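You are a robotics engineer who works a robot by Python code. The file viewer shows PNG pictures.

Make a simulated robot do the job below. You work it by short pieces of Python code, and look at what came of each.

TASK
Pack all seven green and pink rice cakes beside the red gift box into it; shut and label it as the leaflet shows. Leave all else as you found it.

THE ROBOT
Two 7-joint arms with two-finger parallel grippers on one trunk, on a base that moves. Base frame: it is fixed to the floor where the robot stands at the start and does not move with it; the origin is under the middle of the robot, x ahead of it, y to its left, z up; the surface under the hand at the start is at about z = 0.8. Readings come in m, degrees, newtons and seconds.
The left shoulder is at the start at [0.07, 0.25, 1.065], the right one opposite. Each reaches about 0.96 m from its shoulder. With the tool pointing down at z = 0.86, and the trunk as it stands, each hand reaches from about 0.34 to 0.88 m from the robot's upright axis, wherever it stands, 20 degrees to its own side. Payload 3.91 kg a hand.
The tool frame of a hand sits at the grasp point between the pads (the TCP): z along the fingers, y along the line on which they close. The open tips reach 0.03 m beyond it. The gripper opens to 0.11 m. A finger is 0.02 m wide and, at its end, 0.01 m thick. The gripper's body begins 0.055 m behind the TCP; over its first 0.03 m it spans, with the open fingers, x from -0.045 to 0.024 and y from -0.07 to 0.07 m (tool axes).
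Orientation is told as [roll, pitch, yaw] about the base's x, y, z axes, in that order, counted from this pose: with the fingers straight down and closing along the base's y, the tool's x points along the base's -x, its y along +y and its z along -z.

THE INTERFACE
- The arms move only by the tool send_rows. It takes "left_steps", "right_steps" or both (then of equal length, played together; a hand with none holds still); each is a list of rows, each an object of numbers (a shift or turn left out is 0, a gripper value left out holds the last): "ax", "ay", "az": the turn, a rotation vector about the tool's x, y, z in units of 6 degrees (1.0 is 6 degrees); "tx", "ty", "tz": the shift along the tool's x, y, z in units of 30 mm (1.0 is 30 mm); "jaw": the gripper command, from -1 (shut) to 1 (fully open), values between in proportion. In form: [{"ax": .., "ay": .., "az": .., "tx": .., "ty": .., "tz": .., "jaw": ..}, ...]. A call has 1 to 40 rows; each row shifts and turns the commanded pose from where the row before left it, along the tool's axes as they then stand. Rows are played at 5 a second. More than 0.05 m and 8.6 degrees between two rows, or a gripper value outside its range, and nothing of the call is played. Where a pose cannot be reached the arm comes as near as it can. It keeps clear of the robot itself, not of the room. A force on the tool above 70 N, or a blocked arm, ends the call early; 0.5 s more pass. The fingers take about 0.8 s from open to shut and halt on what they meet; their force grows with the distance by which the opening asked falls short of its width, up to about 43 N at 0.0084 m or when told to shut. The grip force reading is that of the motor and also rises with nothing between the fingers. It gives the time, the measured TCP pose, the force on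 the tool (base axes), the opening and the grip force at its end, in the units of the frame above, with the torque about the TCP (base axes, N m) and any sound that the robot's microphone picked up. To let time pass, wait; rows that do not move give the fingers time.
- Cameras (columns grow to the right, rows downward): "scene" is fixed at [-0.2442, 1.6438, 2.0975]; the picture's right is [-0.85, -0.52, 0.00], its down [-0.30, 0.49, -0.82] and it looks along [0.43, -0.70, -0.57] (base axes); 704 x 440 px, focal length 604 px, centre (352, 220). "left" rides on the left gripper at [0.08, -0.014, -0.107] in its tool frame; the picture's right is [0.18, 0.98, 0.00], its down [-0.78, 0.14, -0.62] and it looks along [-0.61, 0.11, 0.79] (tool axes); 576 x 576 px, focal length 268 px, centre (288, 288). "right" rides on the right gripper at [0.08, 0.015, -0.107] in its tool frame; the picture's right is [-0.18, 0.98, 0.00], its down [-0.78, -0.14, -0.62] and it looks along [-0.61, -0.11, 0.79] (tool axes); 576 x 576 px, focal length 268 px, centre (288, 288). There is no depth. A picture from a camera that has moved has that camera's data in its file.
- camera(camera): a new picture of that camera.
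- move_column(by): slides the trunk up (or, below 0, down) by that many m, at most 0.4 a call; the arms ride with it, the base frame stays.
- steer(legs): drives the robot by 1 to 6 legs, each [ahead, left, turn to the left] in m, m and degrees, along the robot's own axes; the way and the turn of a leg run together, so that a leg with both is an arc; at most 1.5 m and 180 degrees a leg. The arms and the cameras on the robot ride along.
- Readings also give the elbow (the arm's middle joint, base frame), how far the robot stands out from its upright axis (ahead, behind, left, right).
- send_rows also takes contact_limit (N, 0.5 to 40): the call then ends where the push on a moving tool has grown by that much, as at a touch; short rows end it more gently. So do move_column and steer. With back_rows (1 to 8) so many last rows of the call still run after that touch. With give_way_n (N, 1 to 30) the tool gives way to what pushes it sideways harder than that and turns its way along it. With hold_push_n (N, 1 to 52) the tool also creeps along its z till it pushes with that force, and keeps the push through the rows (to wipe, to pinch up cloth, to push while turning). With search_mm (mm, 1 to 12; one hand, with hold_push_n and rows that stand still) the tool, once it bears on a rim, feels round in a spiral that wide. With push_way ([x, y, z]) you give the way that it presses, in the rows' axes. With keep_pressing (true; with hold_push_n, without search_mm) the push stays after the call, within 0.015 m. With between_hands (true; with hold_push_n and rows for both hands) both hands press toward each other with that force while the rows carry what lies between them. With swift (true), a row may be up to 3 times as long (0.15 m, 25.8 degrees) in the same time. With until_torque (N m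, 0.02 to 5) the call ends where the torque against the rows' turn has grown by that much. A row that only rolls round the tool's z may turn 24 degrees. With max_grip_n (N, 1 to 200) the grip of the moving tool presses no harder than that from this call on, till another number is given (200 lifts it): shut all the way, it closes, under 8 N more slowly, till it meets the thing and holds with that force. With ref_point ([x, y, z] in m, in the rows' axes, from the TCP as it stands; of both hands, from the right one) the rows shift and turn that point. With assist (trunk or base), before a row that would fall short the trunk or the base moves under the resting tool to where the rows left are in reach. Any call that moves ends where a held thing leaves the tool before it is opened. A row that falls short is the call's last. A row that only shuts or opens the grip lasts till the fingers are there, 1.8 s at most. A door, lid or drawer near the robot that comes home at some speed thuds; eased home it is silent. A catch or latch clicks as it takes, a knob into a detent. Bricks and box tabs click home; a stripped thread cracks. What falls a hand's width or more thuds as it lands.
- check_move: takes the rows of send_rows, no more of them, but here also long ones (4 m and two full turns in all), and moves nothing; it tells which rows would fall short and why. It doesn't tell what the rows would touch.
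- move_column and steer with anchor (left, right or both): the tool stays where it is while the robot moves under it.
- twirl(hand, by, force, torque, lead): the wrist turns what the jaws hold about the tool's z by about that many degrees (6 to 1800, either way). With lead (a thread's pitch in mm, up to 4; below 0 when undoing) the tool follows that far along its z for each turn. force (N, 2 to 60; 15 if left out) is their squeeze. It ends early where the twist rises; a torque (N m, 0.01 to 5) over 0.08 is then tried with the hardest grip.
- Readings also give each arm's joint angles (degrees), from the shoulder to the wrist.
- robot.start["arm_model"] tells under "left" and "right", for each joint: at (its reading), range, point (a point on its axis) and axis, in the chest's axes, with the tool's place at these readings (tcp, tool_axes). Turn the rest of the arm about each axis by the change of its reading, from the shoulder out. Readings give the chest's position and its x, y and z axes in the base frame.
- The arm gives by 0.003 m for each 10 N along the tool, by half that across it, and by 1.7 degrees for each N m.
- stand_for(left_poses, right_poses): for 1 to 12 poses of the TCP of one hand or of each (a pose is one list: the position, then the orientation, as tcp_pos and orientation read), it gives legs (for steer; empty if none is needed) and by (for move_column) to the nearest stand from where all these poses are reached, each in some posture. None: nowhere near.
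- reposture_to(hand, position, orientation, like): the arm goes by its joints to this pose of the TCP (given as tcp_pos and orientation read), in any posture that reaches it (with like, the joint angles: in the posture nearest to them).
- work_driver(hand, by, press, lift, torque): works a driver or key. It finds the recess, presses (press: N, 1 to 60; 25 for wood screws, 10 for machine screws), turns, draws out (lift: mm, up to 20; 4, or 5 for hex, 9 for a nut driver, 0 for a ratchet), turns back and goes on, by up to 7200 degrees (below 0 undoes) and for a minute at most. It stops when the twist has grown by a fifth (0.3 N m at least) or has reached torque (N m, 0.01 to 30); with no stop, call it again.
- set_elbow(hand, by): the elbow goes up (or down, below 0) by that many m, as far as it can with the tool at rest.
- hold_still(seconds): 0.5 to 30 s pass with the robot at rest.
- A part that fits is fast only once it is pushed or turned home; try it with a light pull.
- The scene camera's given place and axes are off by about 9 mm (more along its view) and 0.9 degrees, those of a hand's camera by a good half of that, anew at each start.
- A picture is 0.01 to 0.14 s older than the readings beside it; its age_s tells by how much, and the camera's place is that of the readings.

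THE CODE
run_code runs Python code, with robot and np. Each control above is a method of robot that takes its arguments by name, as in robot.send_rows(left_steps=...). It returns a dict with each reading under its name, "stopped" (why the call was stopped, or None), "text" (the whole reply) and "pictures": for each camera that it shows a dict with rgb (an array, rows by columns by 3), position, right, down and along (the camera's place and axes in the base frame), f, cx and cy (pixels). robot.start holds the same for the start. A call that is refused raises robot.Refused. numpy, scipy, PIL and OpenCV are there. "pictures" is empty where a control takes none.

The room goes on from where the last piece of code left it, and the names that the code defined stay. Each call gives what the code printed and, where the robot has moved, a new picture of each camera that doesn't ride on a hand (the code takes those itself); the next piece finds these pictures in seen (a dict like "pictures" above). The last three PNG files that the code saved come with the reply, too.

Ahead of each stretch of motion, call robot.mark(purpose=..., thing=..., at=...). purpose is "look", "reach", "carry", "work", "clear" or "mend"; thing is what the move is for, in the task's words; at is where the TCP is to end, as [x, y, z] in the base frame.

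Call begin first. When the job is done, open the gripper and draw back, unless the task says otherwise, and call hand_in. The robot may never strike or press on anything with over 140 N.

Request:
begin()

```text
The code runs in /workdir/runs/start0.
time_s: 0.0
left_tcp_pos: [0.4209, 0.3823, 0.9759]
left_orientation: [0.0, 0.0, 0.0]
left_ft_force: [0.5, -0.9, 0.5]
left_torque: [0.04, 0.01, 0.0]
left_opening: 0.11
left_grasp_force: 0.0
left_joint angles: [57.9, 72.4, -34.7, 126.1, 96.9, -115.1, 50.7]
left_elbow: [0.1902, 0.6288, 1.0088]
right_tcp_pos: [0.5824, 0.0151, 1.0406]
right_orientation: [-0.2, 0.2, 0.1]
right_ft_force: [0.2, 0.3, -0.4]
right_torque: [0.03, 0.0, -0.02]
right_opening: 0.1101
right_grasp_force: 0.2
right_joint angles: [90.3, 10.2, -64.6, 84.5, 87.6, -115.3, 73.9]
right_elbow: [0.4677, -0.3044, 1.0763]
trunk travel left (down, up): [-0.5, 0.44]
robot x, y, heading: [0.0016, -0.0025, 0.0]
stands out: [0.633, 0.29, 0.712, 0.38]
chest position: [0.0036, 0.0018, 1.0646]
chest axes: [[1.0, 0.0, -0.0037], [0.0, 1.0, -0.0016], [0.0037, 0.0016, 1.0]]
at 0 s; pictures: scene
```

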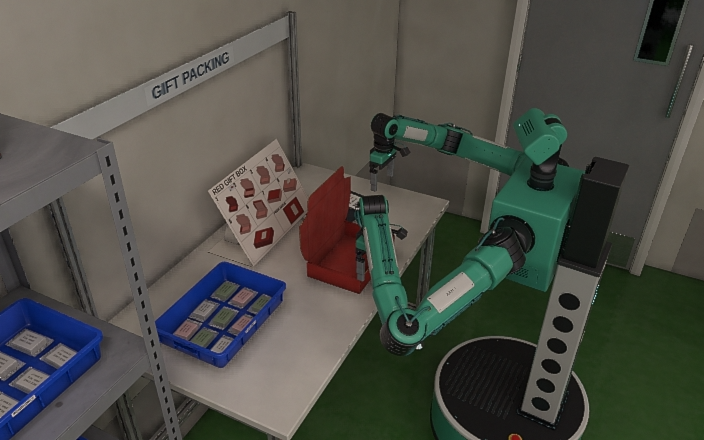

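```python
from PIL import Image
import numpy as np, cv2
print(robot.start.keys())
print(robot.start['arm_model'])
def save(p,name,scale=1,crop=None):
    im=Image.fromarray(p['rgb'] if isinstance(p,dict) else p)
    if crop: im=im.crop(crop)
    if scale!=1: im=im.resize((int(im.width*scale),int(im.height*scale)),Image.LANCZOS)
    im.save(name)
P={}
for c in ['left','right','scene']:
    r=robot.camera(camera=c)
    P[c]=r['pictures'][c]
    print({k:v for k,v in P[c].items() if k!='rgb'})
save(P['left'],'l.png',1.7);save(P['right'],'r.png',1.7);save(P['scene'],'s.png',4,(140,120,460,380))
```

```text
dict_keys(['stopped', 'text', 'time_s', 'left_tcp_pos', 'left_orientation', 'left_ft_force', 'left_torque', 'left_opening', 'left_grasp_force', 'left_joint angles', 'left_elbow', 'right_tcp_pos', 'right_orientation', 'right_ft_force', 'right_torque', 'right_opening', 'right_grasp_force', 'right_joint angles', 'right_elbow', 'trunk travel left (down, up)', 'robot x, y, heading', 'stands out', 'chest position', 'chest axes', 'pictures', 'arm_model'])
{'left': {'at': [57.93, 72.35, -34.67, 126.09, 96.88, -115.12, 50.68], 'range': [[-66.0, 170.0], [-23.0, 147.0], [-147.0, 147.0], [2.0, 144.0], [-164.0, 164.0], [-115.0, 115.0], [-172.0, 172.0]], 'point': [[0.0661, 0.1727, 0.0009], [0.0661, 0.2483, 0.001], [0.097, 0.3627, -0.0181], [0.187, 0.6261, -0.0542], [0.2693, 0.5564, -0.0014], [0.413, 0.38, 0.1059], [0.4134, 0.3801, 0.0509]], 'axis': [[0.0, -1.0, -0.0016], [0.5279, -0.0013, 0.8493], [-0.2575, -0.9532, 0.1585], [0.3654, -0.2479, -0.8972], [-0.5712, 0.7014, -0.4264], [-0.7735, -0.6338, -0.0063], [-0.0062, -0.0024, 1.0]], 'slides': [False, False, False, False, False, False, False], 'tcp': [0.4142, 0.3804, -0.0841], 'tool_axes': [[-1.0, -0.0001, -0.0062], [-0.0001, 1.0, 0.0024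], [0.0062, 0.0024, -1.0]]}, 'right': {'at': [90.26, 10.18, -64.63, 84.55, 87.55, -115.28, 73.87], 'range': [[-66.0, 170.0], [-23.0, 147.0], [-147.0, 147.0], [2.0, 144.0], [-164.0, 164.0], [-115.0, 115.0], [-172.0, 172.0]], 'point': [[0.0661, -0.1761, 0.0003], [0.0661, -0.2517, 0.0002], [0.1842, -0.2729, 0.0011], [0.4629, -0.3046, 0.0119], [0.5117, -0.2071, 0.0622], [0.5744, 0.0112, 0.1704], [0.5747, 0.0113, 0.1154]], 'axis': [[0.0, -1.0, -0.0016], [0.0082, 0.0016, -1.0], [0.9842, -0.1768, 0.0078], [-0.0832, -0.4232, 0.9022], [0.249, 0.8678, 0.43], [0.9605, -0.2783, 0.0054], [0.0061, 0.0017, -1.0]], 'slides': [False, False, False, False, False, False, False], 'tcp': [0.5755, 0.0116, -0.0196], 'tool_axes': [[-1.0, 0.0004, -0.0061], [0.0004, 1.0, 0.0017], [0.0061, 0.0017, -1.0]]}}
{'position': array([0.3425, 0.3702, 1.084 ]), 'right': array([-0.177 ,  0.9842, -0.001 ]), 'down': array([0.7768, 0.1404, 0.614 ]), 'along': array([ 0.6045,  0.1079, -0.7893]), 'f': 268.2, 'cx': 288.0, 'cy': 288.0, 'age_s': 0.052}
{'position': array([0.5026, 0.0295, 1.1483]), 'right': array([ 1.798e-01,  9.837e-01, -7.000e-04]), 'down': array([ 0.7761, -0.1414,  0.6145]), 'along': array([ 0.6044, -0.1111, -0.7889]), 'f': 268.2, 'cx': 288.0, 'cy': 288.0, 'age_s': 0.043}
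{'position': array([-0.2442,  1.6438,  2.0975]), 'right': array([-0.8548, -0.519 ,  0.    ]), 'down': array([-0.2967,  0.4886, -0.8205]), 'along': array([ 0.4259, -0.7013, -0.5716]), 'f': 604.4, 'cx': 352.0, 'cy': 220.0, 'age_s': 0.093}
at 0 s; pictures: l.png, r.png, s.png
```

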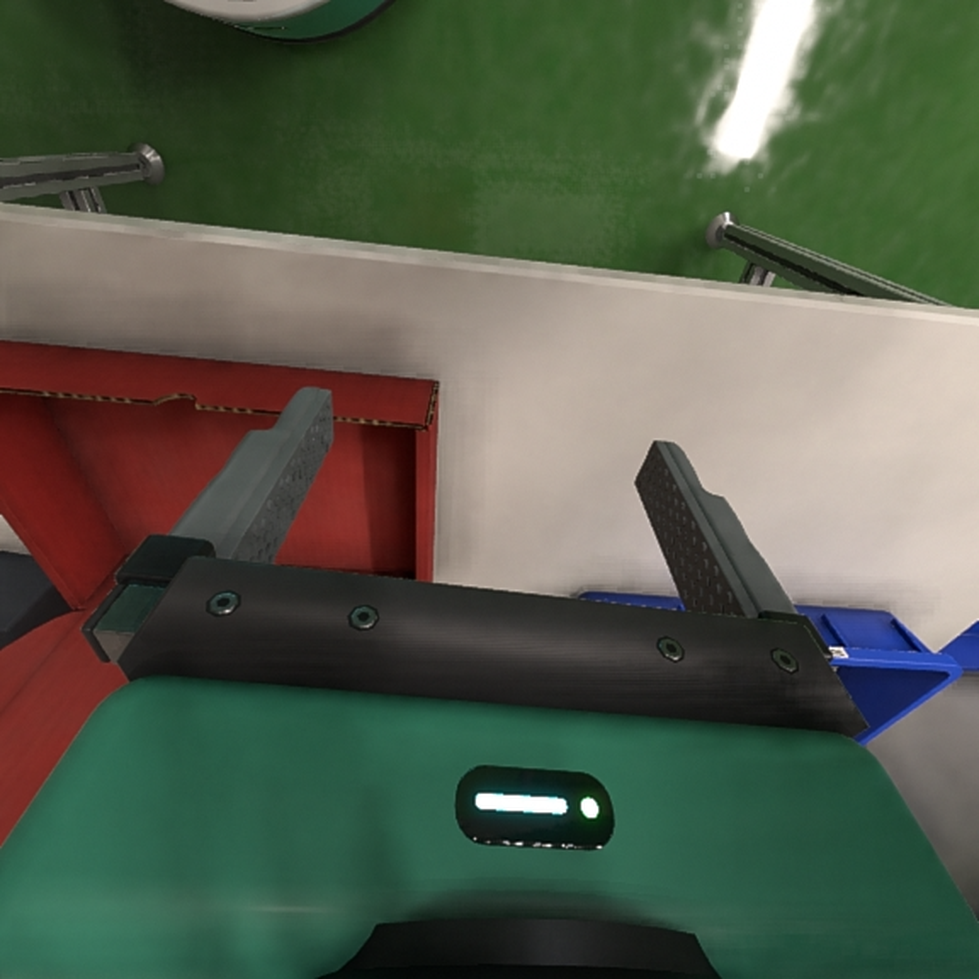

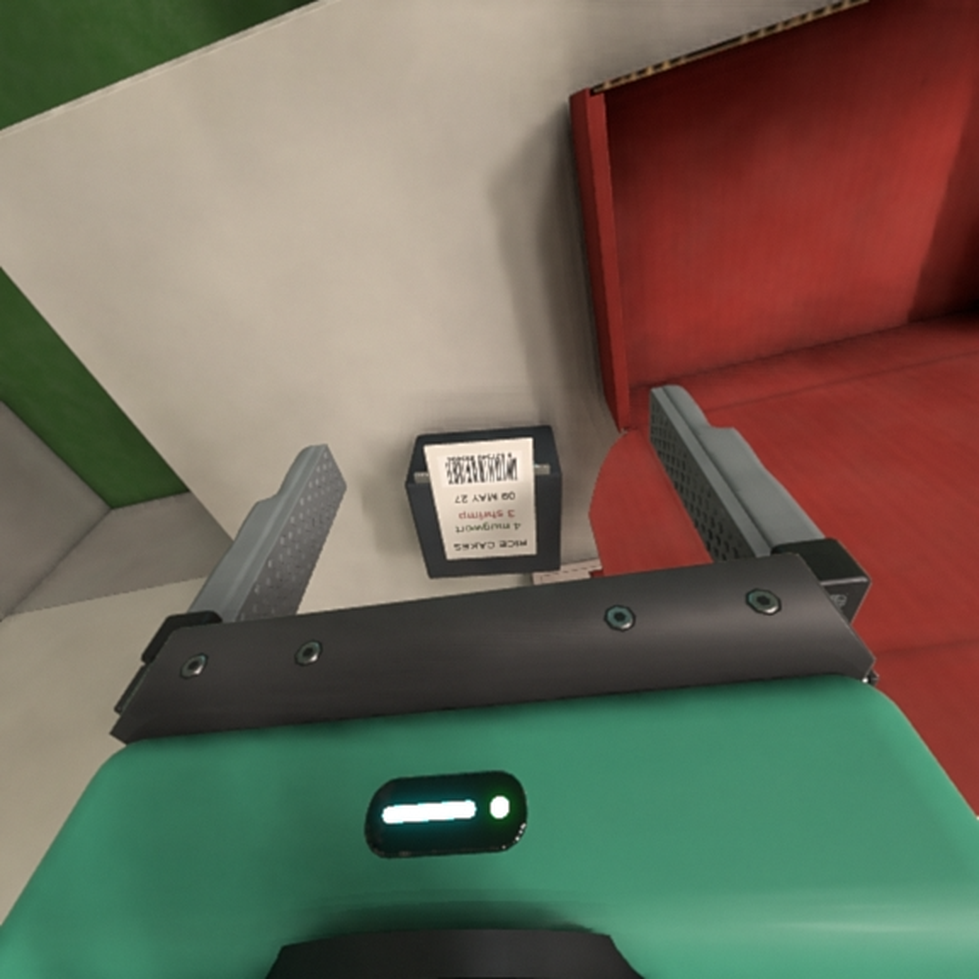

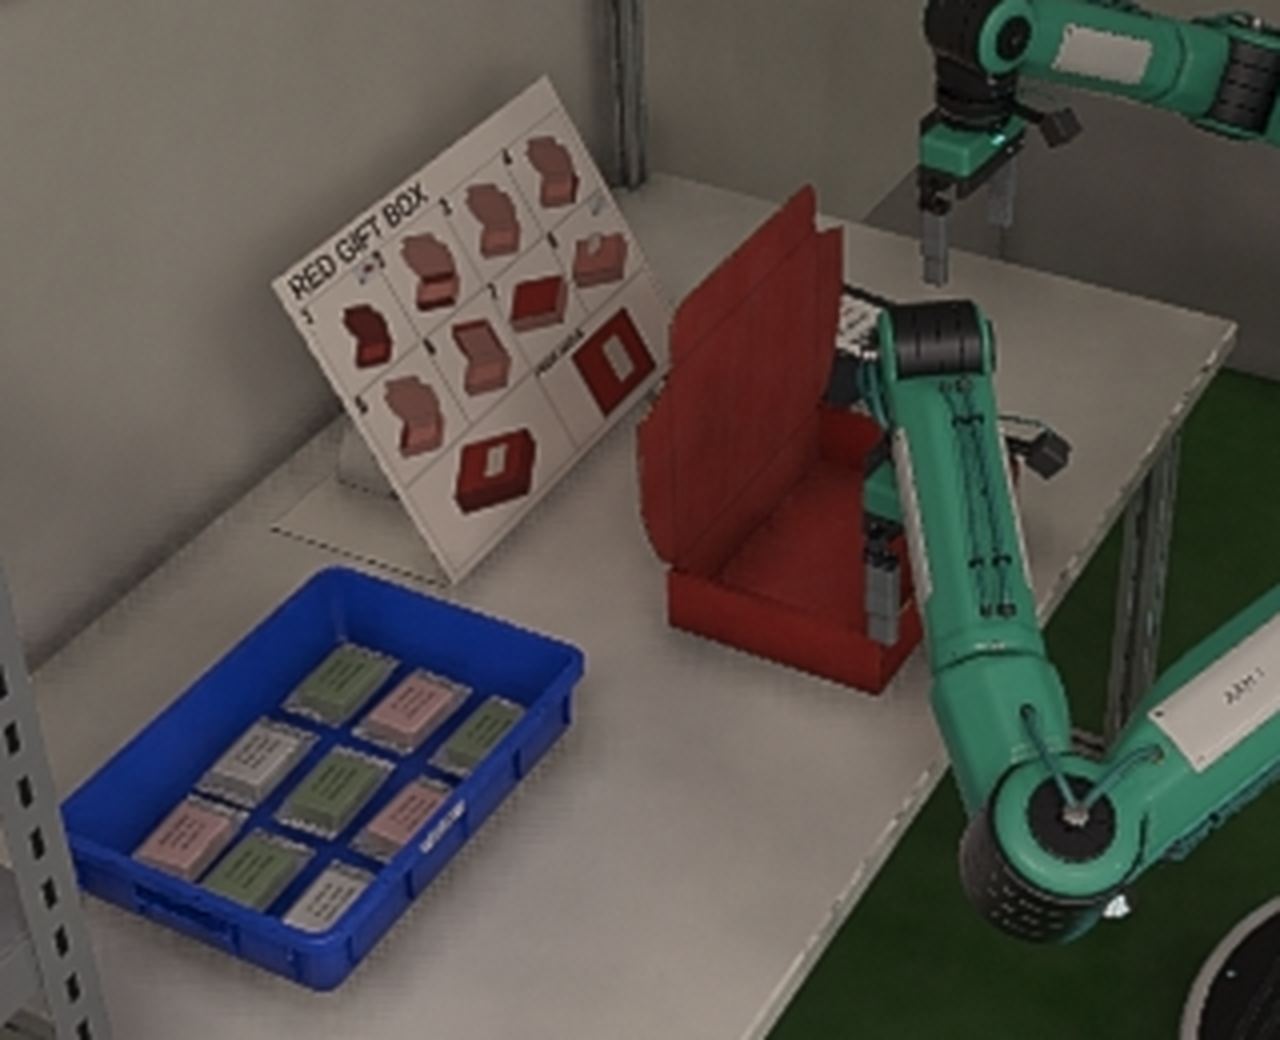

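```python
def avg(c,n=8):
    ps=[robot.camera(camera=c)['pictures'][c] for i in range(n)]
    p=dict(ps[-1]); p['rgb']=np.mean([q['rgb'].astype(float) for q in ps],0).round().astype(np.uint8); return p
def ray(p,u,v):
    d=np.array(p['along'])+np.array(p['right'])*(u-p['cx'])/p['f']+np.array(p['down'])*(v-p['cy'])/p['f']
    return np.array(p['position']),d/np.linalg.norm(d)
def onz(p,u,v,z):
    o,d=ray(p,u,v); return o+d*(z-o[2])/d[2]
def proj(p,X):
    d=np.array(X)-np.array(p['position']); z=d@np.array(p['along'])
    return np.stack([p['cx']+p['f']*(d@np.array(p['right']))/z,p['cy']+p['f']*(d@np.array(p['down']))/z],-1)
def tri(obs):
    A=np.zeros((3,3));b=np.zeros(3)
    for p,u,v in obs:
        o,d=ray(p,u,v);M=np.eye(3)-np.outer(d,d);A+=M;b+=M@o
    X=np.linalg.solve(A,b)
    return X,[np.round(proj(p,X)-[u,v],1) for p,u,v in obs]
S0=avg('scene',16);L0=avg('left',4);R0=avg('right',4)
src=np.float32([[272,285],[547,75],[690,360],[455,583]])/4+np.float32([140,120])-0.5+0.125
dst=np.float32([[0,0],[1200,0],[1200,900],[0,900]])
H=cv2.getPerspectiveTransform(src,dst)
w=cv2.warpPerspective(S0['rgb'],H,(1200,900),flags=cv2.INTER_LANCZOS4)
w=np.clip(w.astype(float)*1.6,0,255).astype(np.uint8)
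save(w,'leaf.png')
save(S0,'s.png',2)
for n,(u,v) in dict(boxFL=(880,693),boxBL=(668,628),leafL=(455,583),tabR=(1237,325)).items():
    print(n,onz(S0,140+u/4,120+v/4,0.8))
```

```text
boxFL [0.48790046 0.3890051  0.8       ]
boxBL [0.67859673 0.41107855 0.8       ]
leafL [0.86634136 0.4563717  0.8       ]
tabR [ 0.46273457 -0.25671084  0.8       ]
at 0 s; pictures: leaf.png, s.png
```

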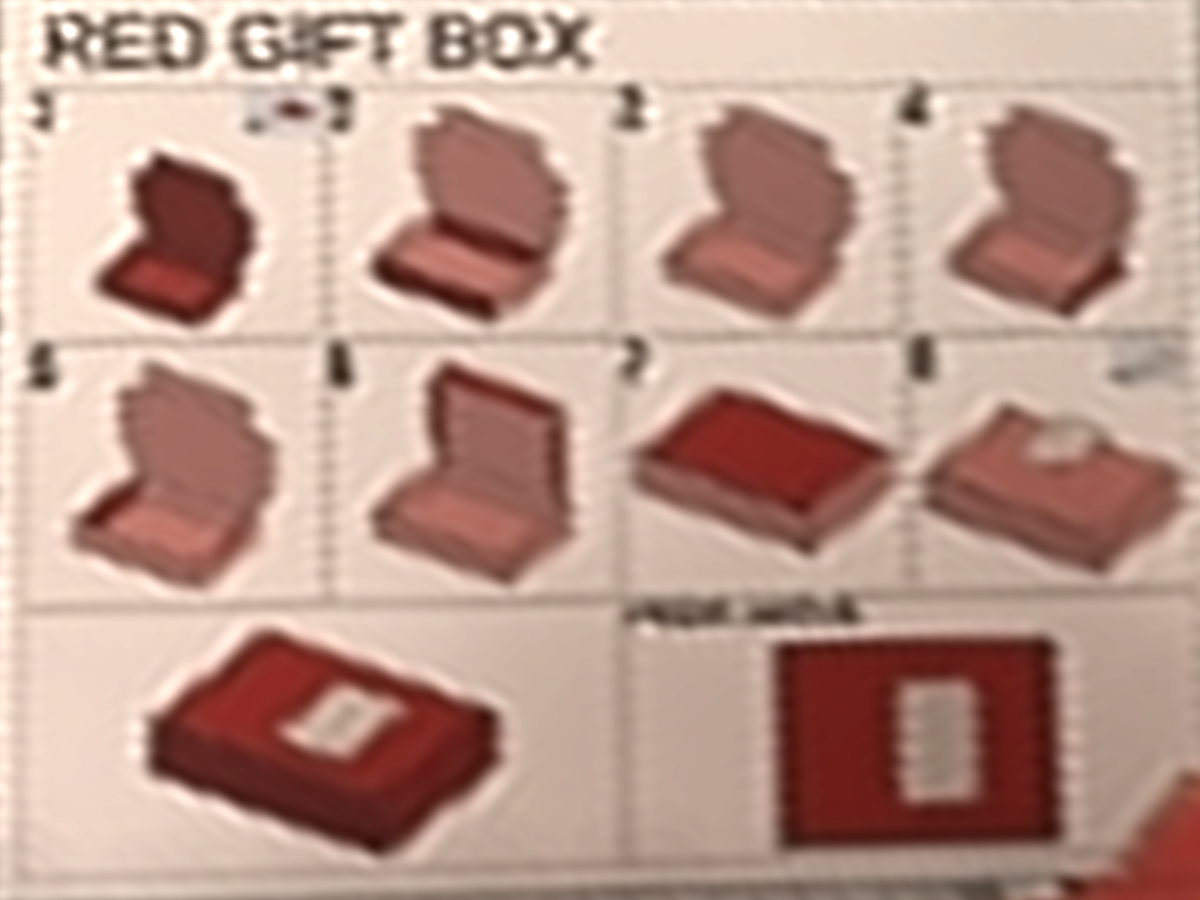

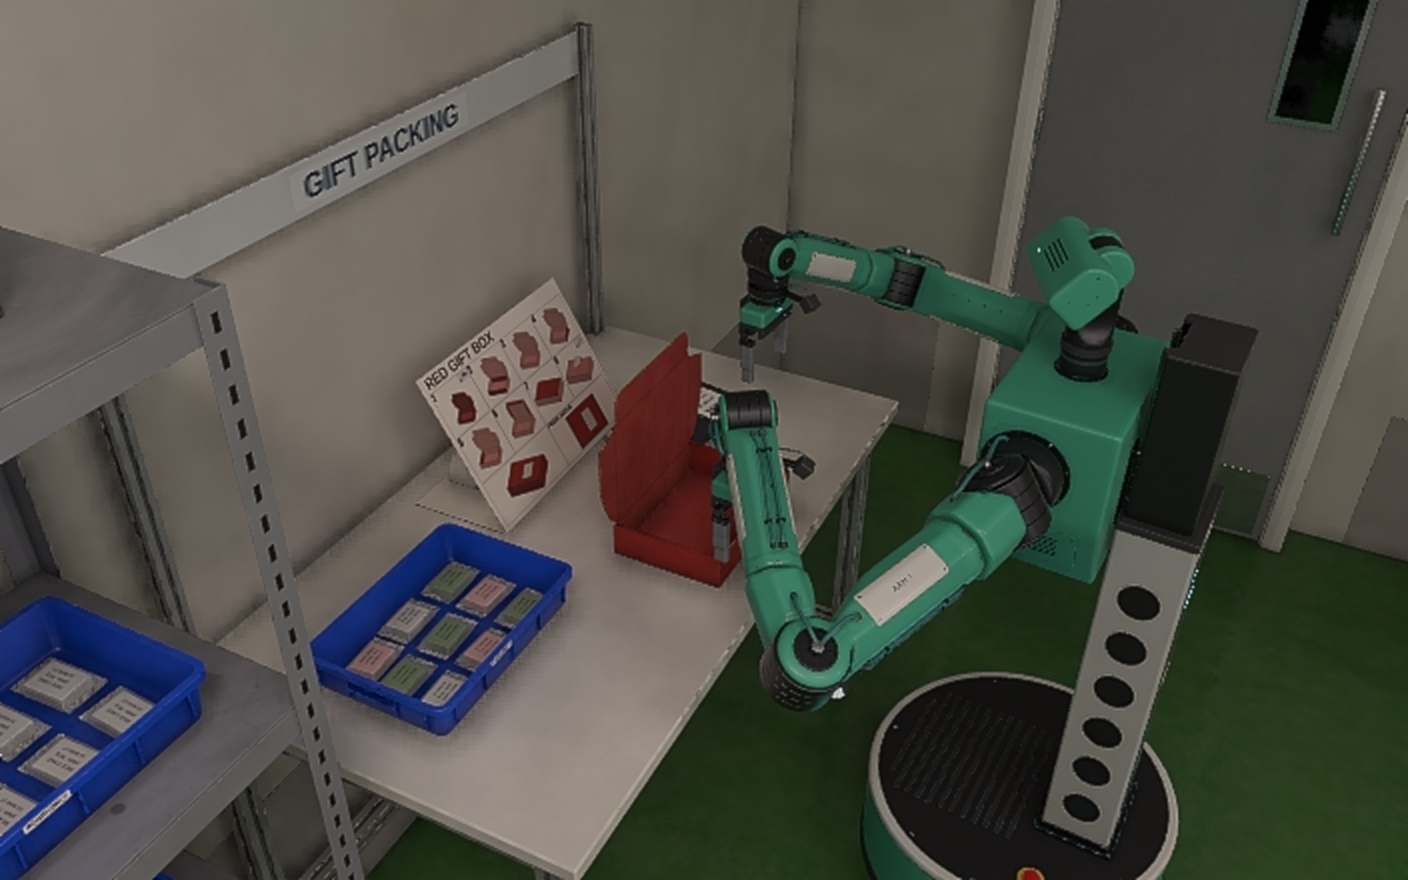

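```python
from PIL import ImageDraw
def zoom(p,name,box,scale,gain=1.0,grid=20,pts=None,lines=None,gamma=1.0):
    a=p['rgb'] if isinstance(p,dict) else p
    a=(np.clip((a.astype(float)/255)**gamma*gain,0,1)*255).astype(np.uint8)
    im=Image.fromarray(a).crop(box); im=im.resize((int(im.width*scale),int(im.height*scale)),Image.BICUBIC)
    d=ImageDraw.Draw(im)
    f=lambda u,v:((u-box[0])*scale,(v-box[1])*scale)
    if grid:
        for u in range(-(-box[0]//grid)*grid,box[2],grid):
            x,_=f(u,0); d.line([(x,0),(x,8)],fill=(255,255,0)); d.text((x+2,8),str(u),fill=(255,255,0))
        for v in range(-(-box[1]//grid)*grid,box[3],grid):
            _,y=f(0,v); d.line([(0,y),(8,y)],fill=(255,255,0)); d.text((10,y-4),str(v),fill=(255,255,0))
    if pts is not None:
        for X in pts:
            x,y=f(*proj(p,X)); d.ellipse([x-3,y-3,x+3,y+3],outline=(0,255,255))
    if lines is not None:
        for ln in lines:
            d.line([f(*proj(p,X)) for X in ln],fill=(0,255,255),width=1)
    im.save(name)
zoom(L0,'l.png',(0,170,300,470),4,1.3)
zoom(R0,'r.png',(220,0,576,400),3,1.3)
zoom(S0,'s.png',(280,150,410,310),7,1.8,10)
```

```text
at 0 s; pictures: l.png, r.png, s.png
```

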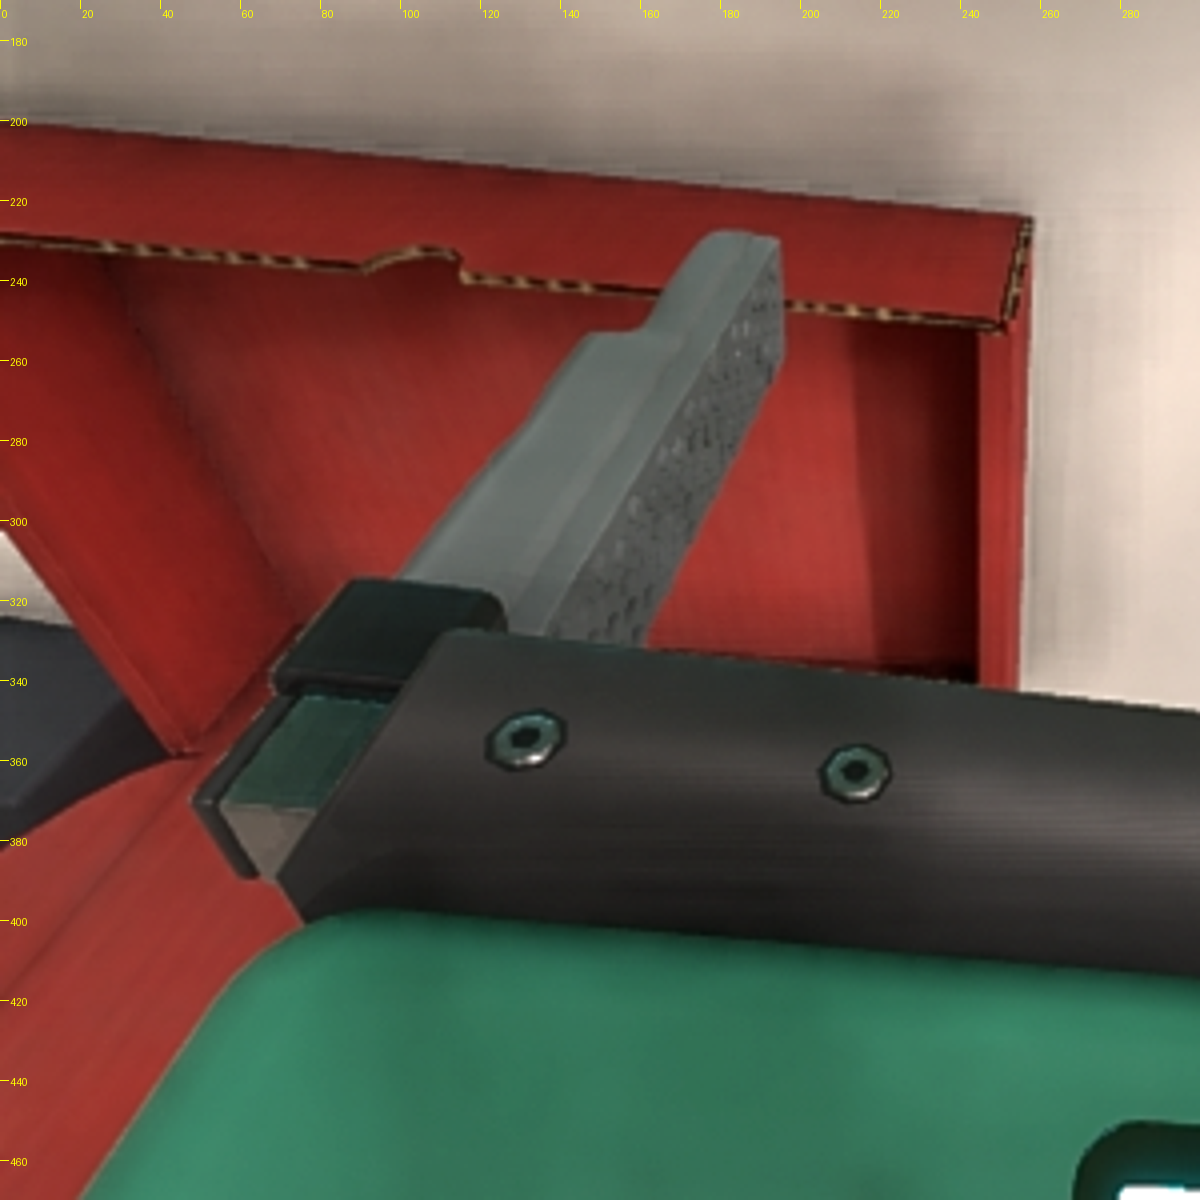

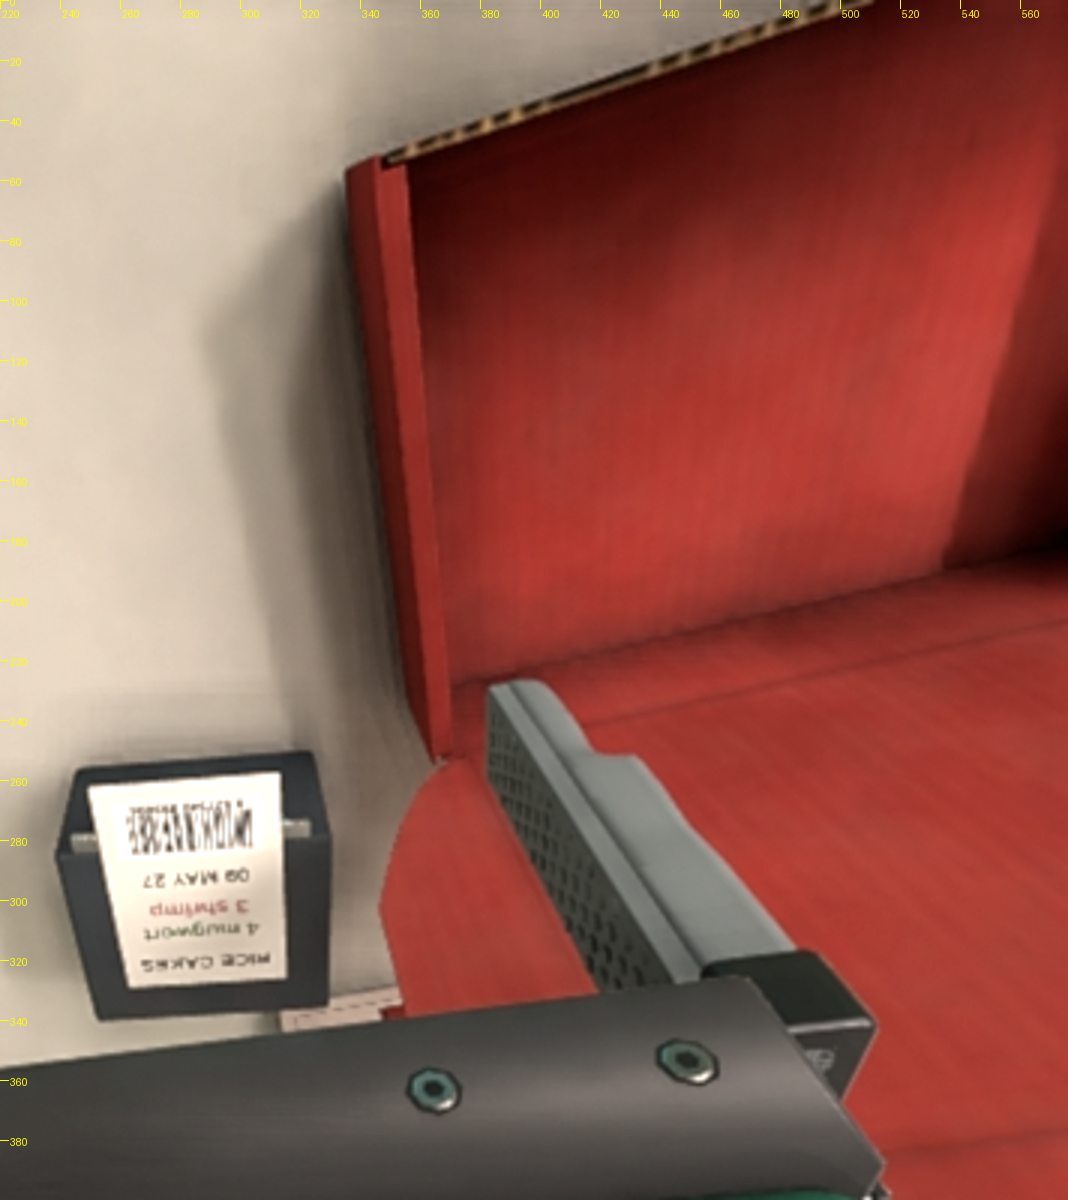

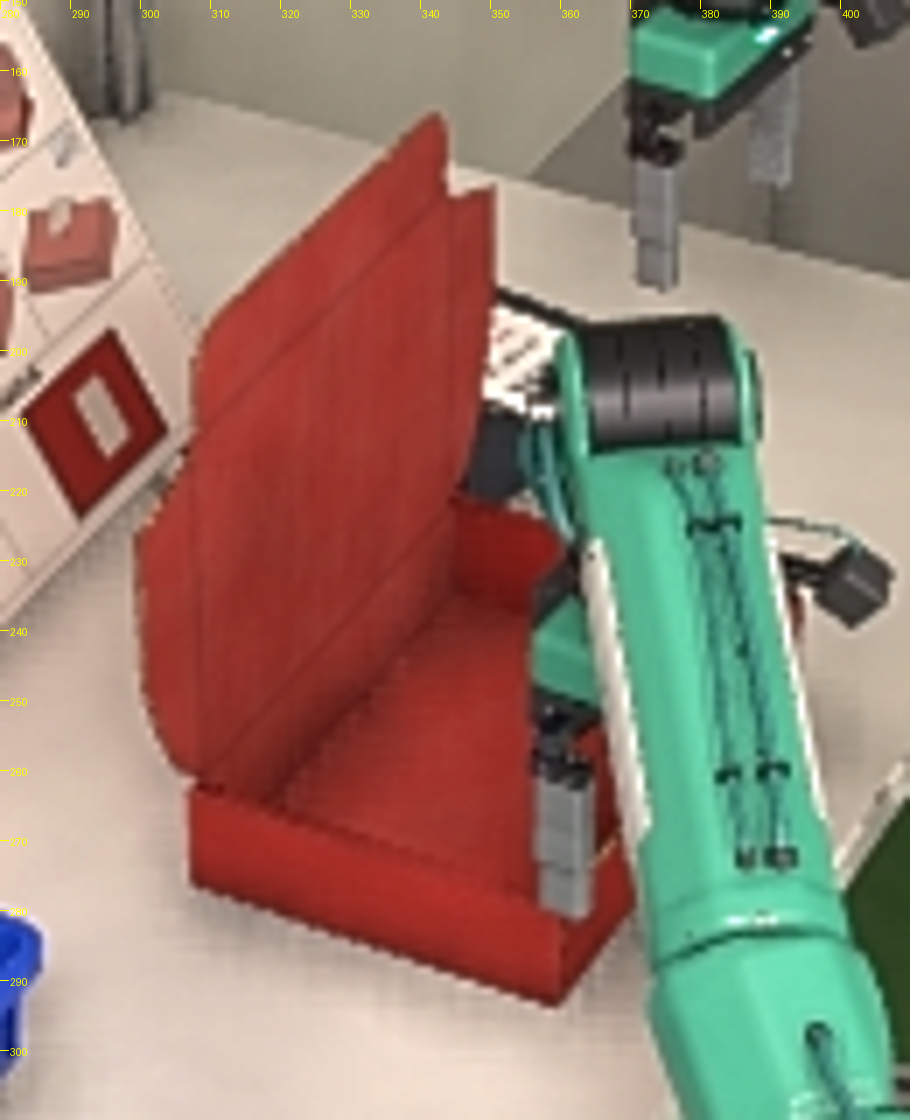

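```python
np.set_printoptions(precision=4,suppress=True)
print('FL bottom',tri([(L0,257.8,223.8),(S0,359.5,293.7)]))
print('BR top',tri([(L0,45,358),(R0,368,253),(S0,344.5,221)]))
print('BR top',tri([(L0,45,358),(R0,368,253)]))
for z in (0.8,):
    print('L bottom edge',onz(L0,257.8,223.8,z),onz(L0,0,200.5,z))
    print('R bottom',onz(R0,335,57,z),onz(R0,356,235,z))
for z in (0.85,0.855,0.86):
    print(z,'L top',onz(L0,254,253,z),onz(L0,0,229.5,z),onz(L0,102,239,z),onz(L0,45,358,z),'R',onz(R0,346,52,z),onz(R0,364,253,z),onz(R0,500,2,z),'S',onz(S0,307.3,262.5,z))
# fingertips
for s,p in (('left',L0),('right',R0)):
    t=np.array(robot.start[s+'_tcp_pos'])
    pts=[t+[dx,dy,-0.03] for dx in(-.01,.01) for dy in (-.055,.055,-.065,.065)]
    print(s,proj(p,np.array(pts)),proj(S0,np.array(pts)))
zoom(S0,'s.png',(150,250,295,375),8,1.6,10)
for n,(u,v) in dict(g1=(345,680),p1=(413,708),g2=(480,735),w1=(260,757),g3=(335,788),p2=(410,815),p3=(190,835),g4=(262,872),w2=(330,897)).items():
    print(n,onz(S0,140+u/4,120+v/4,0.825))
```

```text
FL bottom (array([0.5008, 0.3582, 0.763 ]), [array([-0.2,  5.7]), array([1.8, 1.3])])
BR top (array([0.7096, 0.1007, 0.8381]), [array([14.3, -3.2]), array([-0.3,  5.4]), array([ 3.5, -2. ])])
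BR top (array([0.6923, 0.0983, 0.8551]), [array([-0.4, -1.3]), array([0.8, 1.2])])
L bottom edge [0.4755 0.3591 0.8   ] [0.498  0.0844 0.8   ]
R bottom [0.494  0.0779 0.8   ] [0.6926 0.0931 0.8   ]
0.85 L top [0.484  0.3607 0.85  ] [0.5011 0.1216 0.85  ] [0.4946 0.2143 0.85  ] [0.703  0.0919 0.85  ] R [0.4937 0.0802 0.85  ] [0.6927 0.0934 0.85  ] [0.4859 0.1982 0.85  ] S [0.6841 0.3978 0.85  ]
0.855 L top [0.481  0.3609 0.855 ] [0.4977 0.1269 0.855 ] [0.4913 0.2176 0.855 ] [0.6953 0.0978 0.855 ] R [0.4939 0.0794 0.855 ] [0.6895 0.0923 0.855 ] [0.4861 0.1954 0.855 ] S [0.6803 0.4028 0.855 ]
0.86 L top [0.4779 0.3611 0.86  ] [0.4944 0.1322 0.86  ] [0.4881 0.2209 0.86  ] [0.6876 0.1037 0.86  ] R [0.494  0.0785 0.86  ] [0.6864 0.0912 0.86  ] [0.4864 0.1926 0.86  ] S [0.6766 0.4077 0.86  ]
left [[188.2617 218.6436]
 [380.0227 250.1511]
 [169.2683 215.5229]
 [396.0329 252.7817]
 [189.8864 250.3604]
 [367.8705 277.4044]
 [172.3694 247.6988]
 [382.824  279.6765]] [[392.0494 254.8497]
 [374.4336 274.5721]
 [393.5787 253.1375]
 [372.7563 276.45  ]
 [386.3385 252.772 ]
 [368.5606 272.3111]
 [387.8822 251.0754]
 [366.8682 274.1712]]
right [[193.8979 253.0952]
 [384.3939 221.6673]
 [178.0263 255.7137]
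 [403.3019 218.5479]
 [206.2176 279.9678]
 [383.1265 253.0117]
 [191.3835 282.2281]
 [400.5723 250.3534]] [[401.4269 171.324 ]
 [386.619  185.1848]
 [402.7205 170.1131]
 [385.218  186.4962]
 [396.4445 169.8545]
 [381.5125 183.604 ]
 [397.7492 168.6531]
 [380.1    184.9046]]
g1 [0.8427 0.6193 0.825 ]
p1 [0.7757 0.6168 0.825 ]
g2 [0.7119 0.614  0.825 ]
w1 [0.8395 0.72   0.825 ]
g3 [0.7684 0.716  0.825 ]
p2 [0.7021 0.709  0.825 ]
p3 [0.8265 0.8085 0.825 ]
g4 [0.756  0.8089 0.825 ]
w2 [0.6979 0.8021 0.825 ]
at 0 s; pictures: s.png
```

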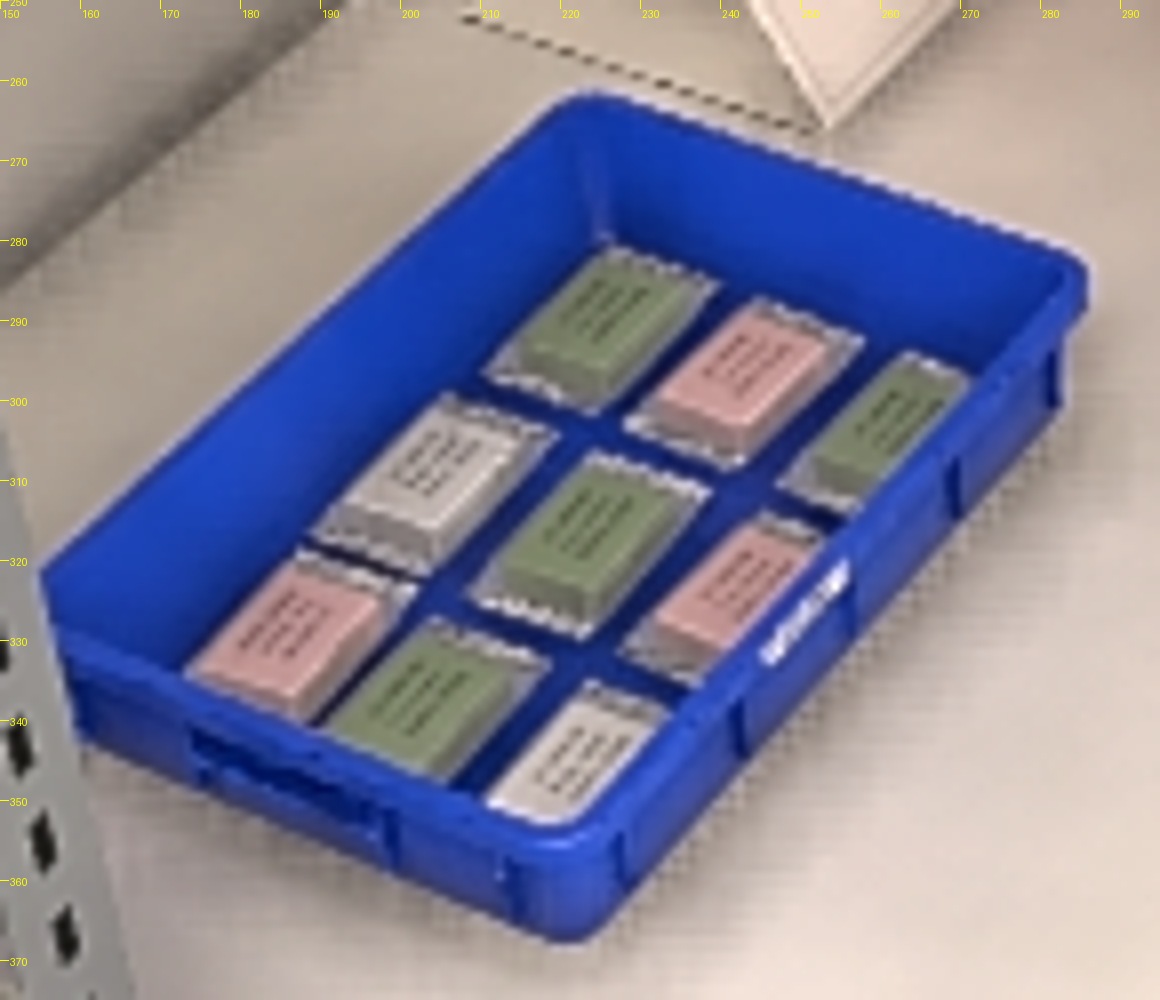

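```python
from scipy.spatial.transform import Rotation as Rot
from scipy.optimize import least_squares
R00=np.diag([-1.,1,-1])
def Rof(rpy): return Rot.from_euler('xyz',rpy,degrees=True).as_matrix()@R00
def rpy_of(R): return Rot.from_matrix(R@R00.T).as_euler('xyz',degrees=True)
CAL={'scene':np.zeros(6),'left':np.zeros(6),'right':np.zeros(6)}
S0['cam']='scene';L0['cam']='left';R0['cam']='right'
def cal(p,c=None):
    c=CAL[p['cam']] if c is None else c
    M=np.array([p['right'],p['down'],p['along']]).T
    U,_,Vt=np.linalg.svd(M);M=U@Vt
    q=dict(p);q['position']=np.array(p['position'])+M@c[:3]
    M2=M@Rot.from_rotvec(c[3:]).as_matrix()
    q['right'],q['down'],q['along']=M2.T
    return q
def boxpt(b,a,s,h):
    # b: x,y of front-centre, yaw, z ; a depth from front, s to the left
    c,sn=np.cos(b[2]),np.sin(b[2])
    return np.array([b[0]+c*a-sn*s,b[1]+sn*a+c*s,b[3]+h])
def linedist(p,A,B,uv):
    a,b=proj(p,A),proj(p,B);d=(b-a)/np.linalg.norm(b-a);e=np.array(uv)-a;return d[0]*e[1]-d[1]*e[0]
tl=np.array(robot.start['left_tcp_pos']);tr=np.array(robot.start['right_tcp_pos'])
def res(x):
    cs,cl,cr=x[:6],x[6:12],x[12:18];b=x[18:22];W,D,Hh,tip=x[22:26]
    S,L,R=cal(S0,cs),cal(L0,cl),cal(R0,cr);B=lambda a,s,h:boxpt(b,a,s,h)
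    r=[]
    def o(p,X,uv,w=1): r.extend((proj(p,X)-uv)*w)
    o(L,B(0,W/2,0),(258,223.8));o(S,B(0,W/2,0),(359.5,293.7));o(S,B(D,W/2,0),(307.3,276.5));o(S,B(D,W/2,Hh),(307.3,262.8))
    o(L,B(0,W/2,Hh),(256,253.5),.5);o(L,B(D,-W/2,Hh),(41,358),.5);o(R,B(D,-W/2,Hh),(364,253));o(R,B(0,-W/2,Hh),(346,51.5));o(R,B(0,-W/2,0),(335,57));o(R,B(D,-W/2,0),(356,235),.5);o(S,B(D,-W/2,Hh),(344.5,220.5),.5)
    r.append(linedist(L,B(0,W/2,0),B(0,0,0),(0,200.5)));r.append(linedist(L,B(0,W/2,Hh),B(0,0,Hh),(0,228.5)));r.append(linedist(R,B(0,-W/2,Hh),B(0,0,Hh),(494,1)))
    o(L,B(0,0,Hh),(102.5,238),.5)
    o(L,tl+[-.01,-.055,-tip],(194.5,229.5),.5);o(L,tl+[.01,-.055,-tip],(196,259),.5);o(L,tl+[-.01,.055,-tip],(385.3,259.4),.5);o(L,tl+[.01,.055,-tip],(374,284.7),.5)
    o(R,tr+[-.01,.055,-tip],(382.5,228.5),.5);o(R,tr+[.01,.055,-tip],(382,257),.5);o(R,tr+[-.01,-.055,-tip],(192.4,261.8),.5);o(R,tr+[.01,-.055,-tip],(204,284.7),.5)
    o(S,tl+[0,.063,-tip],(360.5,280.5));o(S,tr+[0,.063,-tip],(373.7,191));o(S,tr+[0,-.055,-tip],(390,176))
    r.extend(cs[:3]/.007);r.extend(cs[3:]/.012)
    for c in(cl,cr): r.extend(c[:3]/.004);r.extend(c[3:]/.007)
    r.append((tip-.03)/.002);r.append((b[3]-.8)/.01)
    return np.array(r)
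x0=np.r_[np.zeros(18),.485,.22,.07,.8,.28,.2,.055,.03]
s=least_squares(res,x0,x_scale=.01);x=s.x
print(x[:18].reshape(3,6),x[18:],np.degrees(x[20]));print(s.fun.round(1))
CAL['scene'],CAL['left'],CAL['right']=x[:6],x[6:12],x[12:18];BOX=x[18:22].copy();BW,BD,BH=x[22:25]
S=cal(S0);zt=BOX[3]
for n,(u,v) in dict(g1=(345,680),p1=(413,708),g2=(480,735),w1=(260,757),g3=(335,788),p2=(410,815),p3=(190,835),g4=(262,872),w2=(330,897)).items():
    print(n,onz(S,140+u/4,120+v/4,zt+0.022))
print('table',onz(S,449,201,zt),onz(S,287,437,zt),onz(S,110,320,zt),onz(S,300,164,zt))
print('tray bottom',onz(S,221,367.5,zt),onz(S,283,300,zt),onz(S,160,343,zt))
for z in (.86,.87,.88): print('tray rim',z,[onz(S,u,v,z) for u,v in((221,356),(287,283),(224,260),(153,323))])
print('leaflet',onz(S,253.5,266,zt))
for z in (1.0,1.2,1.4,1.6): print('post',z,onz(S,110,143,z),onz(S,178,440,z))
```

```text
[[ 0.0022 -0.0016 -0.0002  0.008   0.0146 -0.0053]
 [-0.003  -0.0049 -0.0011 -0.0014 -0.0026  0.0032]
 [ 0.0008 -0.0028 -0.0002  0.0015  0.0011  0.0034]] [0.4813 0.218  0.0722 0.8016 0.277  0.1936 0.0578 0.0293] 4.136513614994105
[ 0.7  1.1  0.2  0.5  0.3 -0.1 -0.2  0.  -1.3 -1.3  0.   0.5  0.9  0.5
 -0.8  0.   0.1 -0.6 -0.2 -1.3  0.5  0.  -0.2 -0.1 -0.6 -0.1 -0.2  0.1
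 -0.4 -0.   0.2  0.1 -0.4 -0.4  0.2  0.1 -0.4 -0.2  0.8 -0.2 -1.3  0.2
  0.6 -0.2 -0.3 -0.  -0.3 -0.3 -0.   0.3 -0.2 -0.   0.7  1.2 -0.4 -0.8
 -1.2 -0.3 -0.2 -0.4  0.5  0.2 -0.7 -0.   0.2  0.2  0.5 -0.4  0.2]
g1 [0.8313 0.583  0.8236]
p1 [0.7642 0.5807 0.8236]
g2 [0.7003 0.5781 0.8236]
w1 [0.8279 0.6855 0.8236]
g3 [0.7568 0.6817 0.8236]
p2 [0.6904 0.6748 0.8236]
p3 [0.8147 0.7754 0.8236]
g4 [0.7441 0.7762 0.8236]
w2 [0.686  0.7695 0.8236]
table [ 0.4481 -0.3144  0.8016] [0.3578 0.9121 0.8016] [1.059  0.8552 0.8016] [ 1.1249 -0.2477  0.8016]
tray bottom [0.6472 0.8244 0.8016] [0.6653 0.5077 0.8016] [0.8601 0.8453 0.8016]
tray rim 0.86 [array([0.6341, 0.8299, 0.86  ]), array([0.6605, 0.4879, 0.86  ]), array([0.9052, 0.5019, 0.86  ]), array([0.8854, 0.8346, 0.86  ])]
tray rim 0.87 [array([0.627 , 0.8365, 0.87  ]), array([0.6532, 0.4972, 0.87  ]), array([0.8959, 0.5111, 0.87  ]), array([0.8762, 0.8411, 0.87  ])]
tray rim 0.88 [array([0.6199, 0.843 , 0.88  ]), array([0.6459, 0.5066, 0.88  ]), array([0.8866, 0.5203, 0.88  ]), array([0.8671, 0.8477, 0.88  ])]
leaflet [0.8524 0.4209 0.8016]
post 1.0 [1.64   0.2967 1.    ] [0.4559 1.1479 1.    ]
post 1.2 [1.2968 0.5415 1.2   ] [0.3282 1.2378 1.2   ]
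post 1.4 [0.9536 0.7864 1.4   ] [0.2005 1.3278 1.4   ]
post 1.6 [0.6105 1.0312 1.6   ] [0.0729 1.4177 1.6   ]
at 0 s; pictures: none, as the robot has not moved
```

```python
AM=robot.start['arm_model']
def fk(side,q,chestp,chestR,allp=False):
    m=AM[side];R=np.eye(3);t=np.zeros(3);pts=[]
    for i in range(7):
        a=np.array(m['axis'][i]);p=np.array(m['point'][i])
        pts.append(chestp+chestR@(R@p+t))
        Ri=Rot.from_rotvec(a/np.linalg.norm(a)*np.radians(q[i]-m['at'][i])).as_matrix()
        t=R@(p-Ri@p)+t;R=R@Ri
    P_=chestp+chestR@(R@np.array(m['tcp'])+t);RR=chestR@R@np.array(m['tool_axes']).T
    return (P_,RR,pts) if allp else (P_,RR)
def ik(side,pos,R,chestp,chestR,q0=None):
    m=AM[side];rg=np.array(m['range']);q0=np.clip(np.array(m['at'] if q0 is None else q0),rg[:,0]+.1,rg[:,1]-.1)
    def f(q):
        p,r=fk(side,q,chestp,chestR)
        return np.r_[(p-pos)*1000,Rot.from_matrix(r@R.T).as_rotvec()*200,(q-q0)*0.01]
    s=least_squares(f,q0,bounds=(rg[:,0],rg[:,1]),max_nfev=80)
    return s.x,np.linalg.norm(s.fun[:6])
def chest(x,y,h,dz=0): return np.array([x,y,1.0646+dz]),Rot.from_euler('z',h,degrees=True).as_matrix()
for st in [(0.10,0.33,4,0),(0.10,0.33,4,0.06),(0.12,0.32,4,0.1)]:
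    cp,cR=chest(*st);print(st)
    for pos,yaw in [((.815,.775,.835),94),((.815,.775,.835),-86),((.815,.775,.95),94),((.815,.775,.95),-86),((.70,.578,.95),94),((.70,.578,.95),-86),((.53,.13,.835),4),((.53,.13,.95),4),((.62,.31,.95),4)]:
        q,e=ik('left',np.array(pos),Rof([0,0,yaw]),cp,cR)
        print(pos,yaw,q.round(0),round(e,1),fk('left',q,cp,cR,True)[2][3].round(2))
print(robot.stand_for(left_poses=[[.815,.775,.835,0,0,94],[.815,.775,.95,0,0,94],[.83,.58,.835,0,0,94],[.53,.13,.835,0,0,4],[.53,.13,.95,0,0,4]]))
```

```text
(0.1, 0.33, 4, 0)
(0.815, 0.775, 0.835) 94 [  69.   35.  -52.   57.   61. -102.  104.] 0.0 [0.45 0.82 0.96]
(0.815, 0.775, 0.835) -86 [ 74.  37. -64.  57.  71. -97. -74.] 0.0 [0.45 0.83 0.99]
(0.815, 0.775, 0.95) 94 [  79.   34.  -52.   56.   63. -111.  104.] 0.0 [0.47 0.82 1.02]
(0.815, 0.775, 0.95) -86 [  84.   37.  -62.   56.   72. -107.  -74.] 0.0 [0.46 0.83 1.04]
(0.7, 0.578, 0.95) 94 [  75.   35.  -56.   94.   78. -115.  143.] 0.0 [0.46 0.82 0.99]
(0.7, 0.578, 0.95) -86 [  76.   35.  -58.   94.   79. -114.  -37.] 0.0 [0.46 0.82 0.99]
(0.53, 0.13, 0.835) 4 [  65.  -16.  -73.   85.   63. -109.   93.] 0.0 [0.5  0.48 0.91]
(0.53, 0.13, 0.95) 4 [  79.  -17.  -69.   85.   76. -113.   97.] 0.0 [0.53 0.47 1.  ]
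(0.62, 0.31, 0.95) 4 [  79.    8.  -67.   95.   81. -112.   84.] 0.0 [0.54 0.64 1.  ]
(0.1, 0.33, 4, 0.06)
(0.815, 0.775, 0.835) 94 [ 65.  34. -52.  55.  60. -96. 103.] 0.0 [0.45 0.81 1.  ]
(0.815, 0.775, 0.835) -86 [ 70.  36. -65.  55.  70. -92. -75.] 0.0 [0.45 0.83 1.02]
(0.815, 0.775, 0.95) 94 [  74.   35.  -51.   58.   62. -106.  104.] 0.0 [0.46 0.82 1.05]
(0.815, 0.775, 0.95) -86 [  78.   37.  -63.   58.   71. -102.  -74.] 0.0 [0.46 0.83 1.07]
(0.7, 0.578, 0.95) 94 [  64.   33.  -51.   95.   69. -115.  140.] 0.0 [0.45 0.81 0.99]
(0.7, 0.578, 0.95) -86 [  71.   36.  -61.   95.   76. -108.  -38.] 0.0 [0.45 0.83 1.03]
(0.53, 0.13, 0.835) 4 [  59.  -15.  -76.   84.   57. -106.   90.] 0.0 [0.49 0.49 0.93]
(0.53, 0.13, 0.95) 4 [  74.  -15.  -74.   86.   73. -108.   96.] 0.0 [0.52 0.48 1.03]
(0.62, 0.31, 0.95) 4 [  70.    7.  -65.   96.   72. -113.   81.] 0.0 [0.52 0.64 1.  ]
(0.12, 0.32, 4, 0.1)
(0.815, 0.775, 0.835) 94 [ 60.  36. -51.  58.  60. -93. 103.] 0.0 [0.45 0.82 1.01]
(0.815, 0.775, 0.835) -86 [ 66.  39. -64.  58.  69. -88. -75.] 0.0 [0.45 0.83 1.04]
(0.815, 0.775, 0.95) 94 [  68.   38.  -50.   63.   62. -104.  105.] 0.0 [0.46 0.83 1.06]
(0.815, 0.775, 0.95) -86 [ 74.  41. -62.  63.  71. -99. -73.] 0.0 [0.45 0.84 1.09]
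(0.7, 0.578, 0.95) 94 [  57.   34.  -47.   99.   64. -115.  139.] 0.0 [0.45 0.8  0.99]
(0.7, 0.578, 0.95) -86 [  67.   40.  -61.   99.   74. -105.  -37.] 0.0 [0.45 0.83 1.05]
(0.53, 0.13, 0.835) 4 [  54.  -12.  -78.   87.   53. -105.   90.] 0.0 [0.49 0.49 0.94]
(0.53, 0.13, 0.95) 4 [  65.  -15.  -73.   90.   64. -112.   96.] 0.0 [0.53 0.48 1.01]
(0.62, 0.31, 0.95) 4 [  65.    9.  -66.  101.   68. -113.   82.] 0.0 [0.53 0.64 1.  ]
{'stopped': None, 'text': 'legs: [[0.225, 0.225, 0.0]]\nby: 0.0', 'legs': [[0.225, 0.225, 0.0]], 'by': 0.0, 'pictures': {}}
at 0 s; pictures: scene
```

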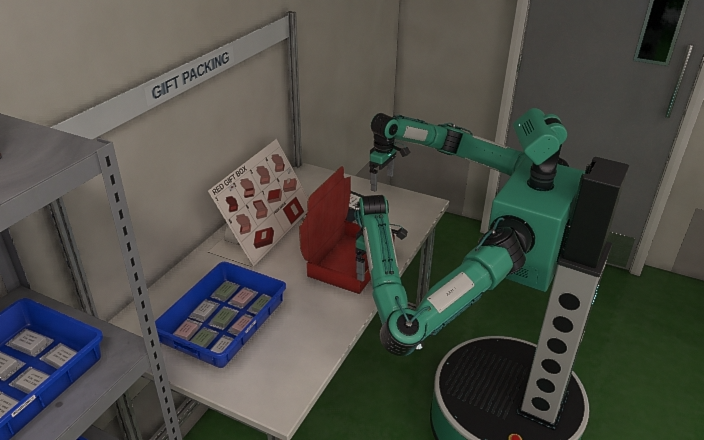

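```python
ST={}
def upd(r,show=True):
    global ST
    ST=r
    if show:
        print('t',r['time_s'],'stopped:',r['stopped'])
        for s in('left','right'):
            if s+'_tcp_pos' in r: print(s,r[s+'_tcp_pos'],r[s+'_orientation'],'F',r[s+'_ft_force'],'T',r[s+'_torque'],'open',r[s+'_opening'],'grip',r[s+'_grasp_force'])
        for l in r['text'].split('\n'):
            if ':' not in l or 'sound' in l.lower() or 'heard' in l.lower(): print('  |',l)
    return r
robot.mark(purpose='reach',thing='rice cakes in the tray',at=[0.49,0.74,1.046])
r=upd(robot.move_column(by=0.07))
r=upd(robot.steer(legs=[[0.11,0.325,4]],anchor='right'))
print(r['text'])
def shot(c,n=3):
    p=avg(c,n);p['cam']=c;return p
L1=shot('left');R1=shot('right');S1=shot('scene',6)
save(L1,'l.png',1.7);save(R1,'r.png',1.7)
```

```text
t 1.4 stopped: None
left [0.4202, 0.3843, 1.046] [-0.1, 0.1, 0.0] F [-0.6, 0.1, -0.8] T [-0.01, 0.03, -0.01] open 0.11 grip 0.1
right [0.5836, 0.0161, 1.1102] [-0.3, 0.3, 0.1] F [0.3, -0.4, -0.4] T [-0.02, -0.03, 0.01] open 0.1101 grip 0.0
t 8.8 stopped: None
left [0.4908, 0.7414, 1.046] [0.0, 0.1, 4.1] F [-0.9, 0.0, 0.1] T [0.01, -0.01, 0.05] open 0.11 grip 0.1
right [0.584, 0.0157, 1.1104] [0.1, 0.1, 0.3] F [0.0, -0.7, 0.7] T [0.02, -0.01, 0.01] open 0.1101 grip 0.1
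time_s: 8.8
left_tcp_pos: [0.4908, 0.7414, 1.046]
left_orientation: [0.0, 0.1, 4.1]
left_ft_force: [-0.9, 0.0, 0.1]
left_torque: [0.01, -0.01, 0.05]
left_opening: 0.11
left_grasp_force: 0.1
left_joint angles: [57.9, 72.1, -34.3, 125.8, 97.1, -115.5, 50.6]
left_elbow: [0.2452, 0.9691, 1.0779]
right_tcp_pos: [0.584, 0.0157, 1.1104]
right_orientation: [0.1, 0.1, 0.3]
right_ft_force: [0.0, -0.7, 0.7]
right_torque: [0.02, -0.01, 0.01]
right_opening: 0.1101
right_grasp_force: 0.1
right_joint angles: [89.1, 65.8, -60.6, 117.5, 103.7, -115.3, 58.6]
right_elbow: [0.3923, -0.258, 1.1395]
trunk travel left (down, up): [-0.568, 0.372]
robot x, y, heading: [0.0987, 0.3331, 4.1]
stands out: [0.518, 0.29, 0.711, 0.688]
chest position: [0.1008, 0.3303, 1.1322]
chest axes: [[0.9975, 0.0712, -0.0031], [-0.0712, 0.9975, -0.0006], [0.003, 0.0008, 1.0]]
at 9 s; pictures: scene, l.png, r.png
```

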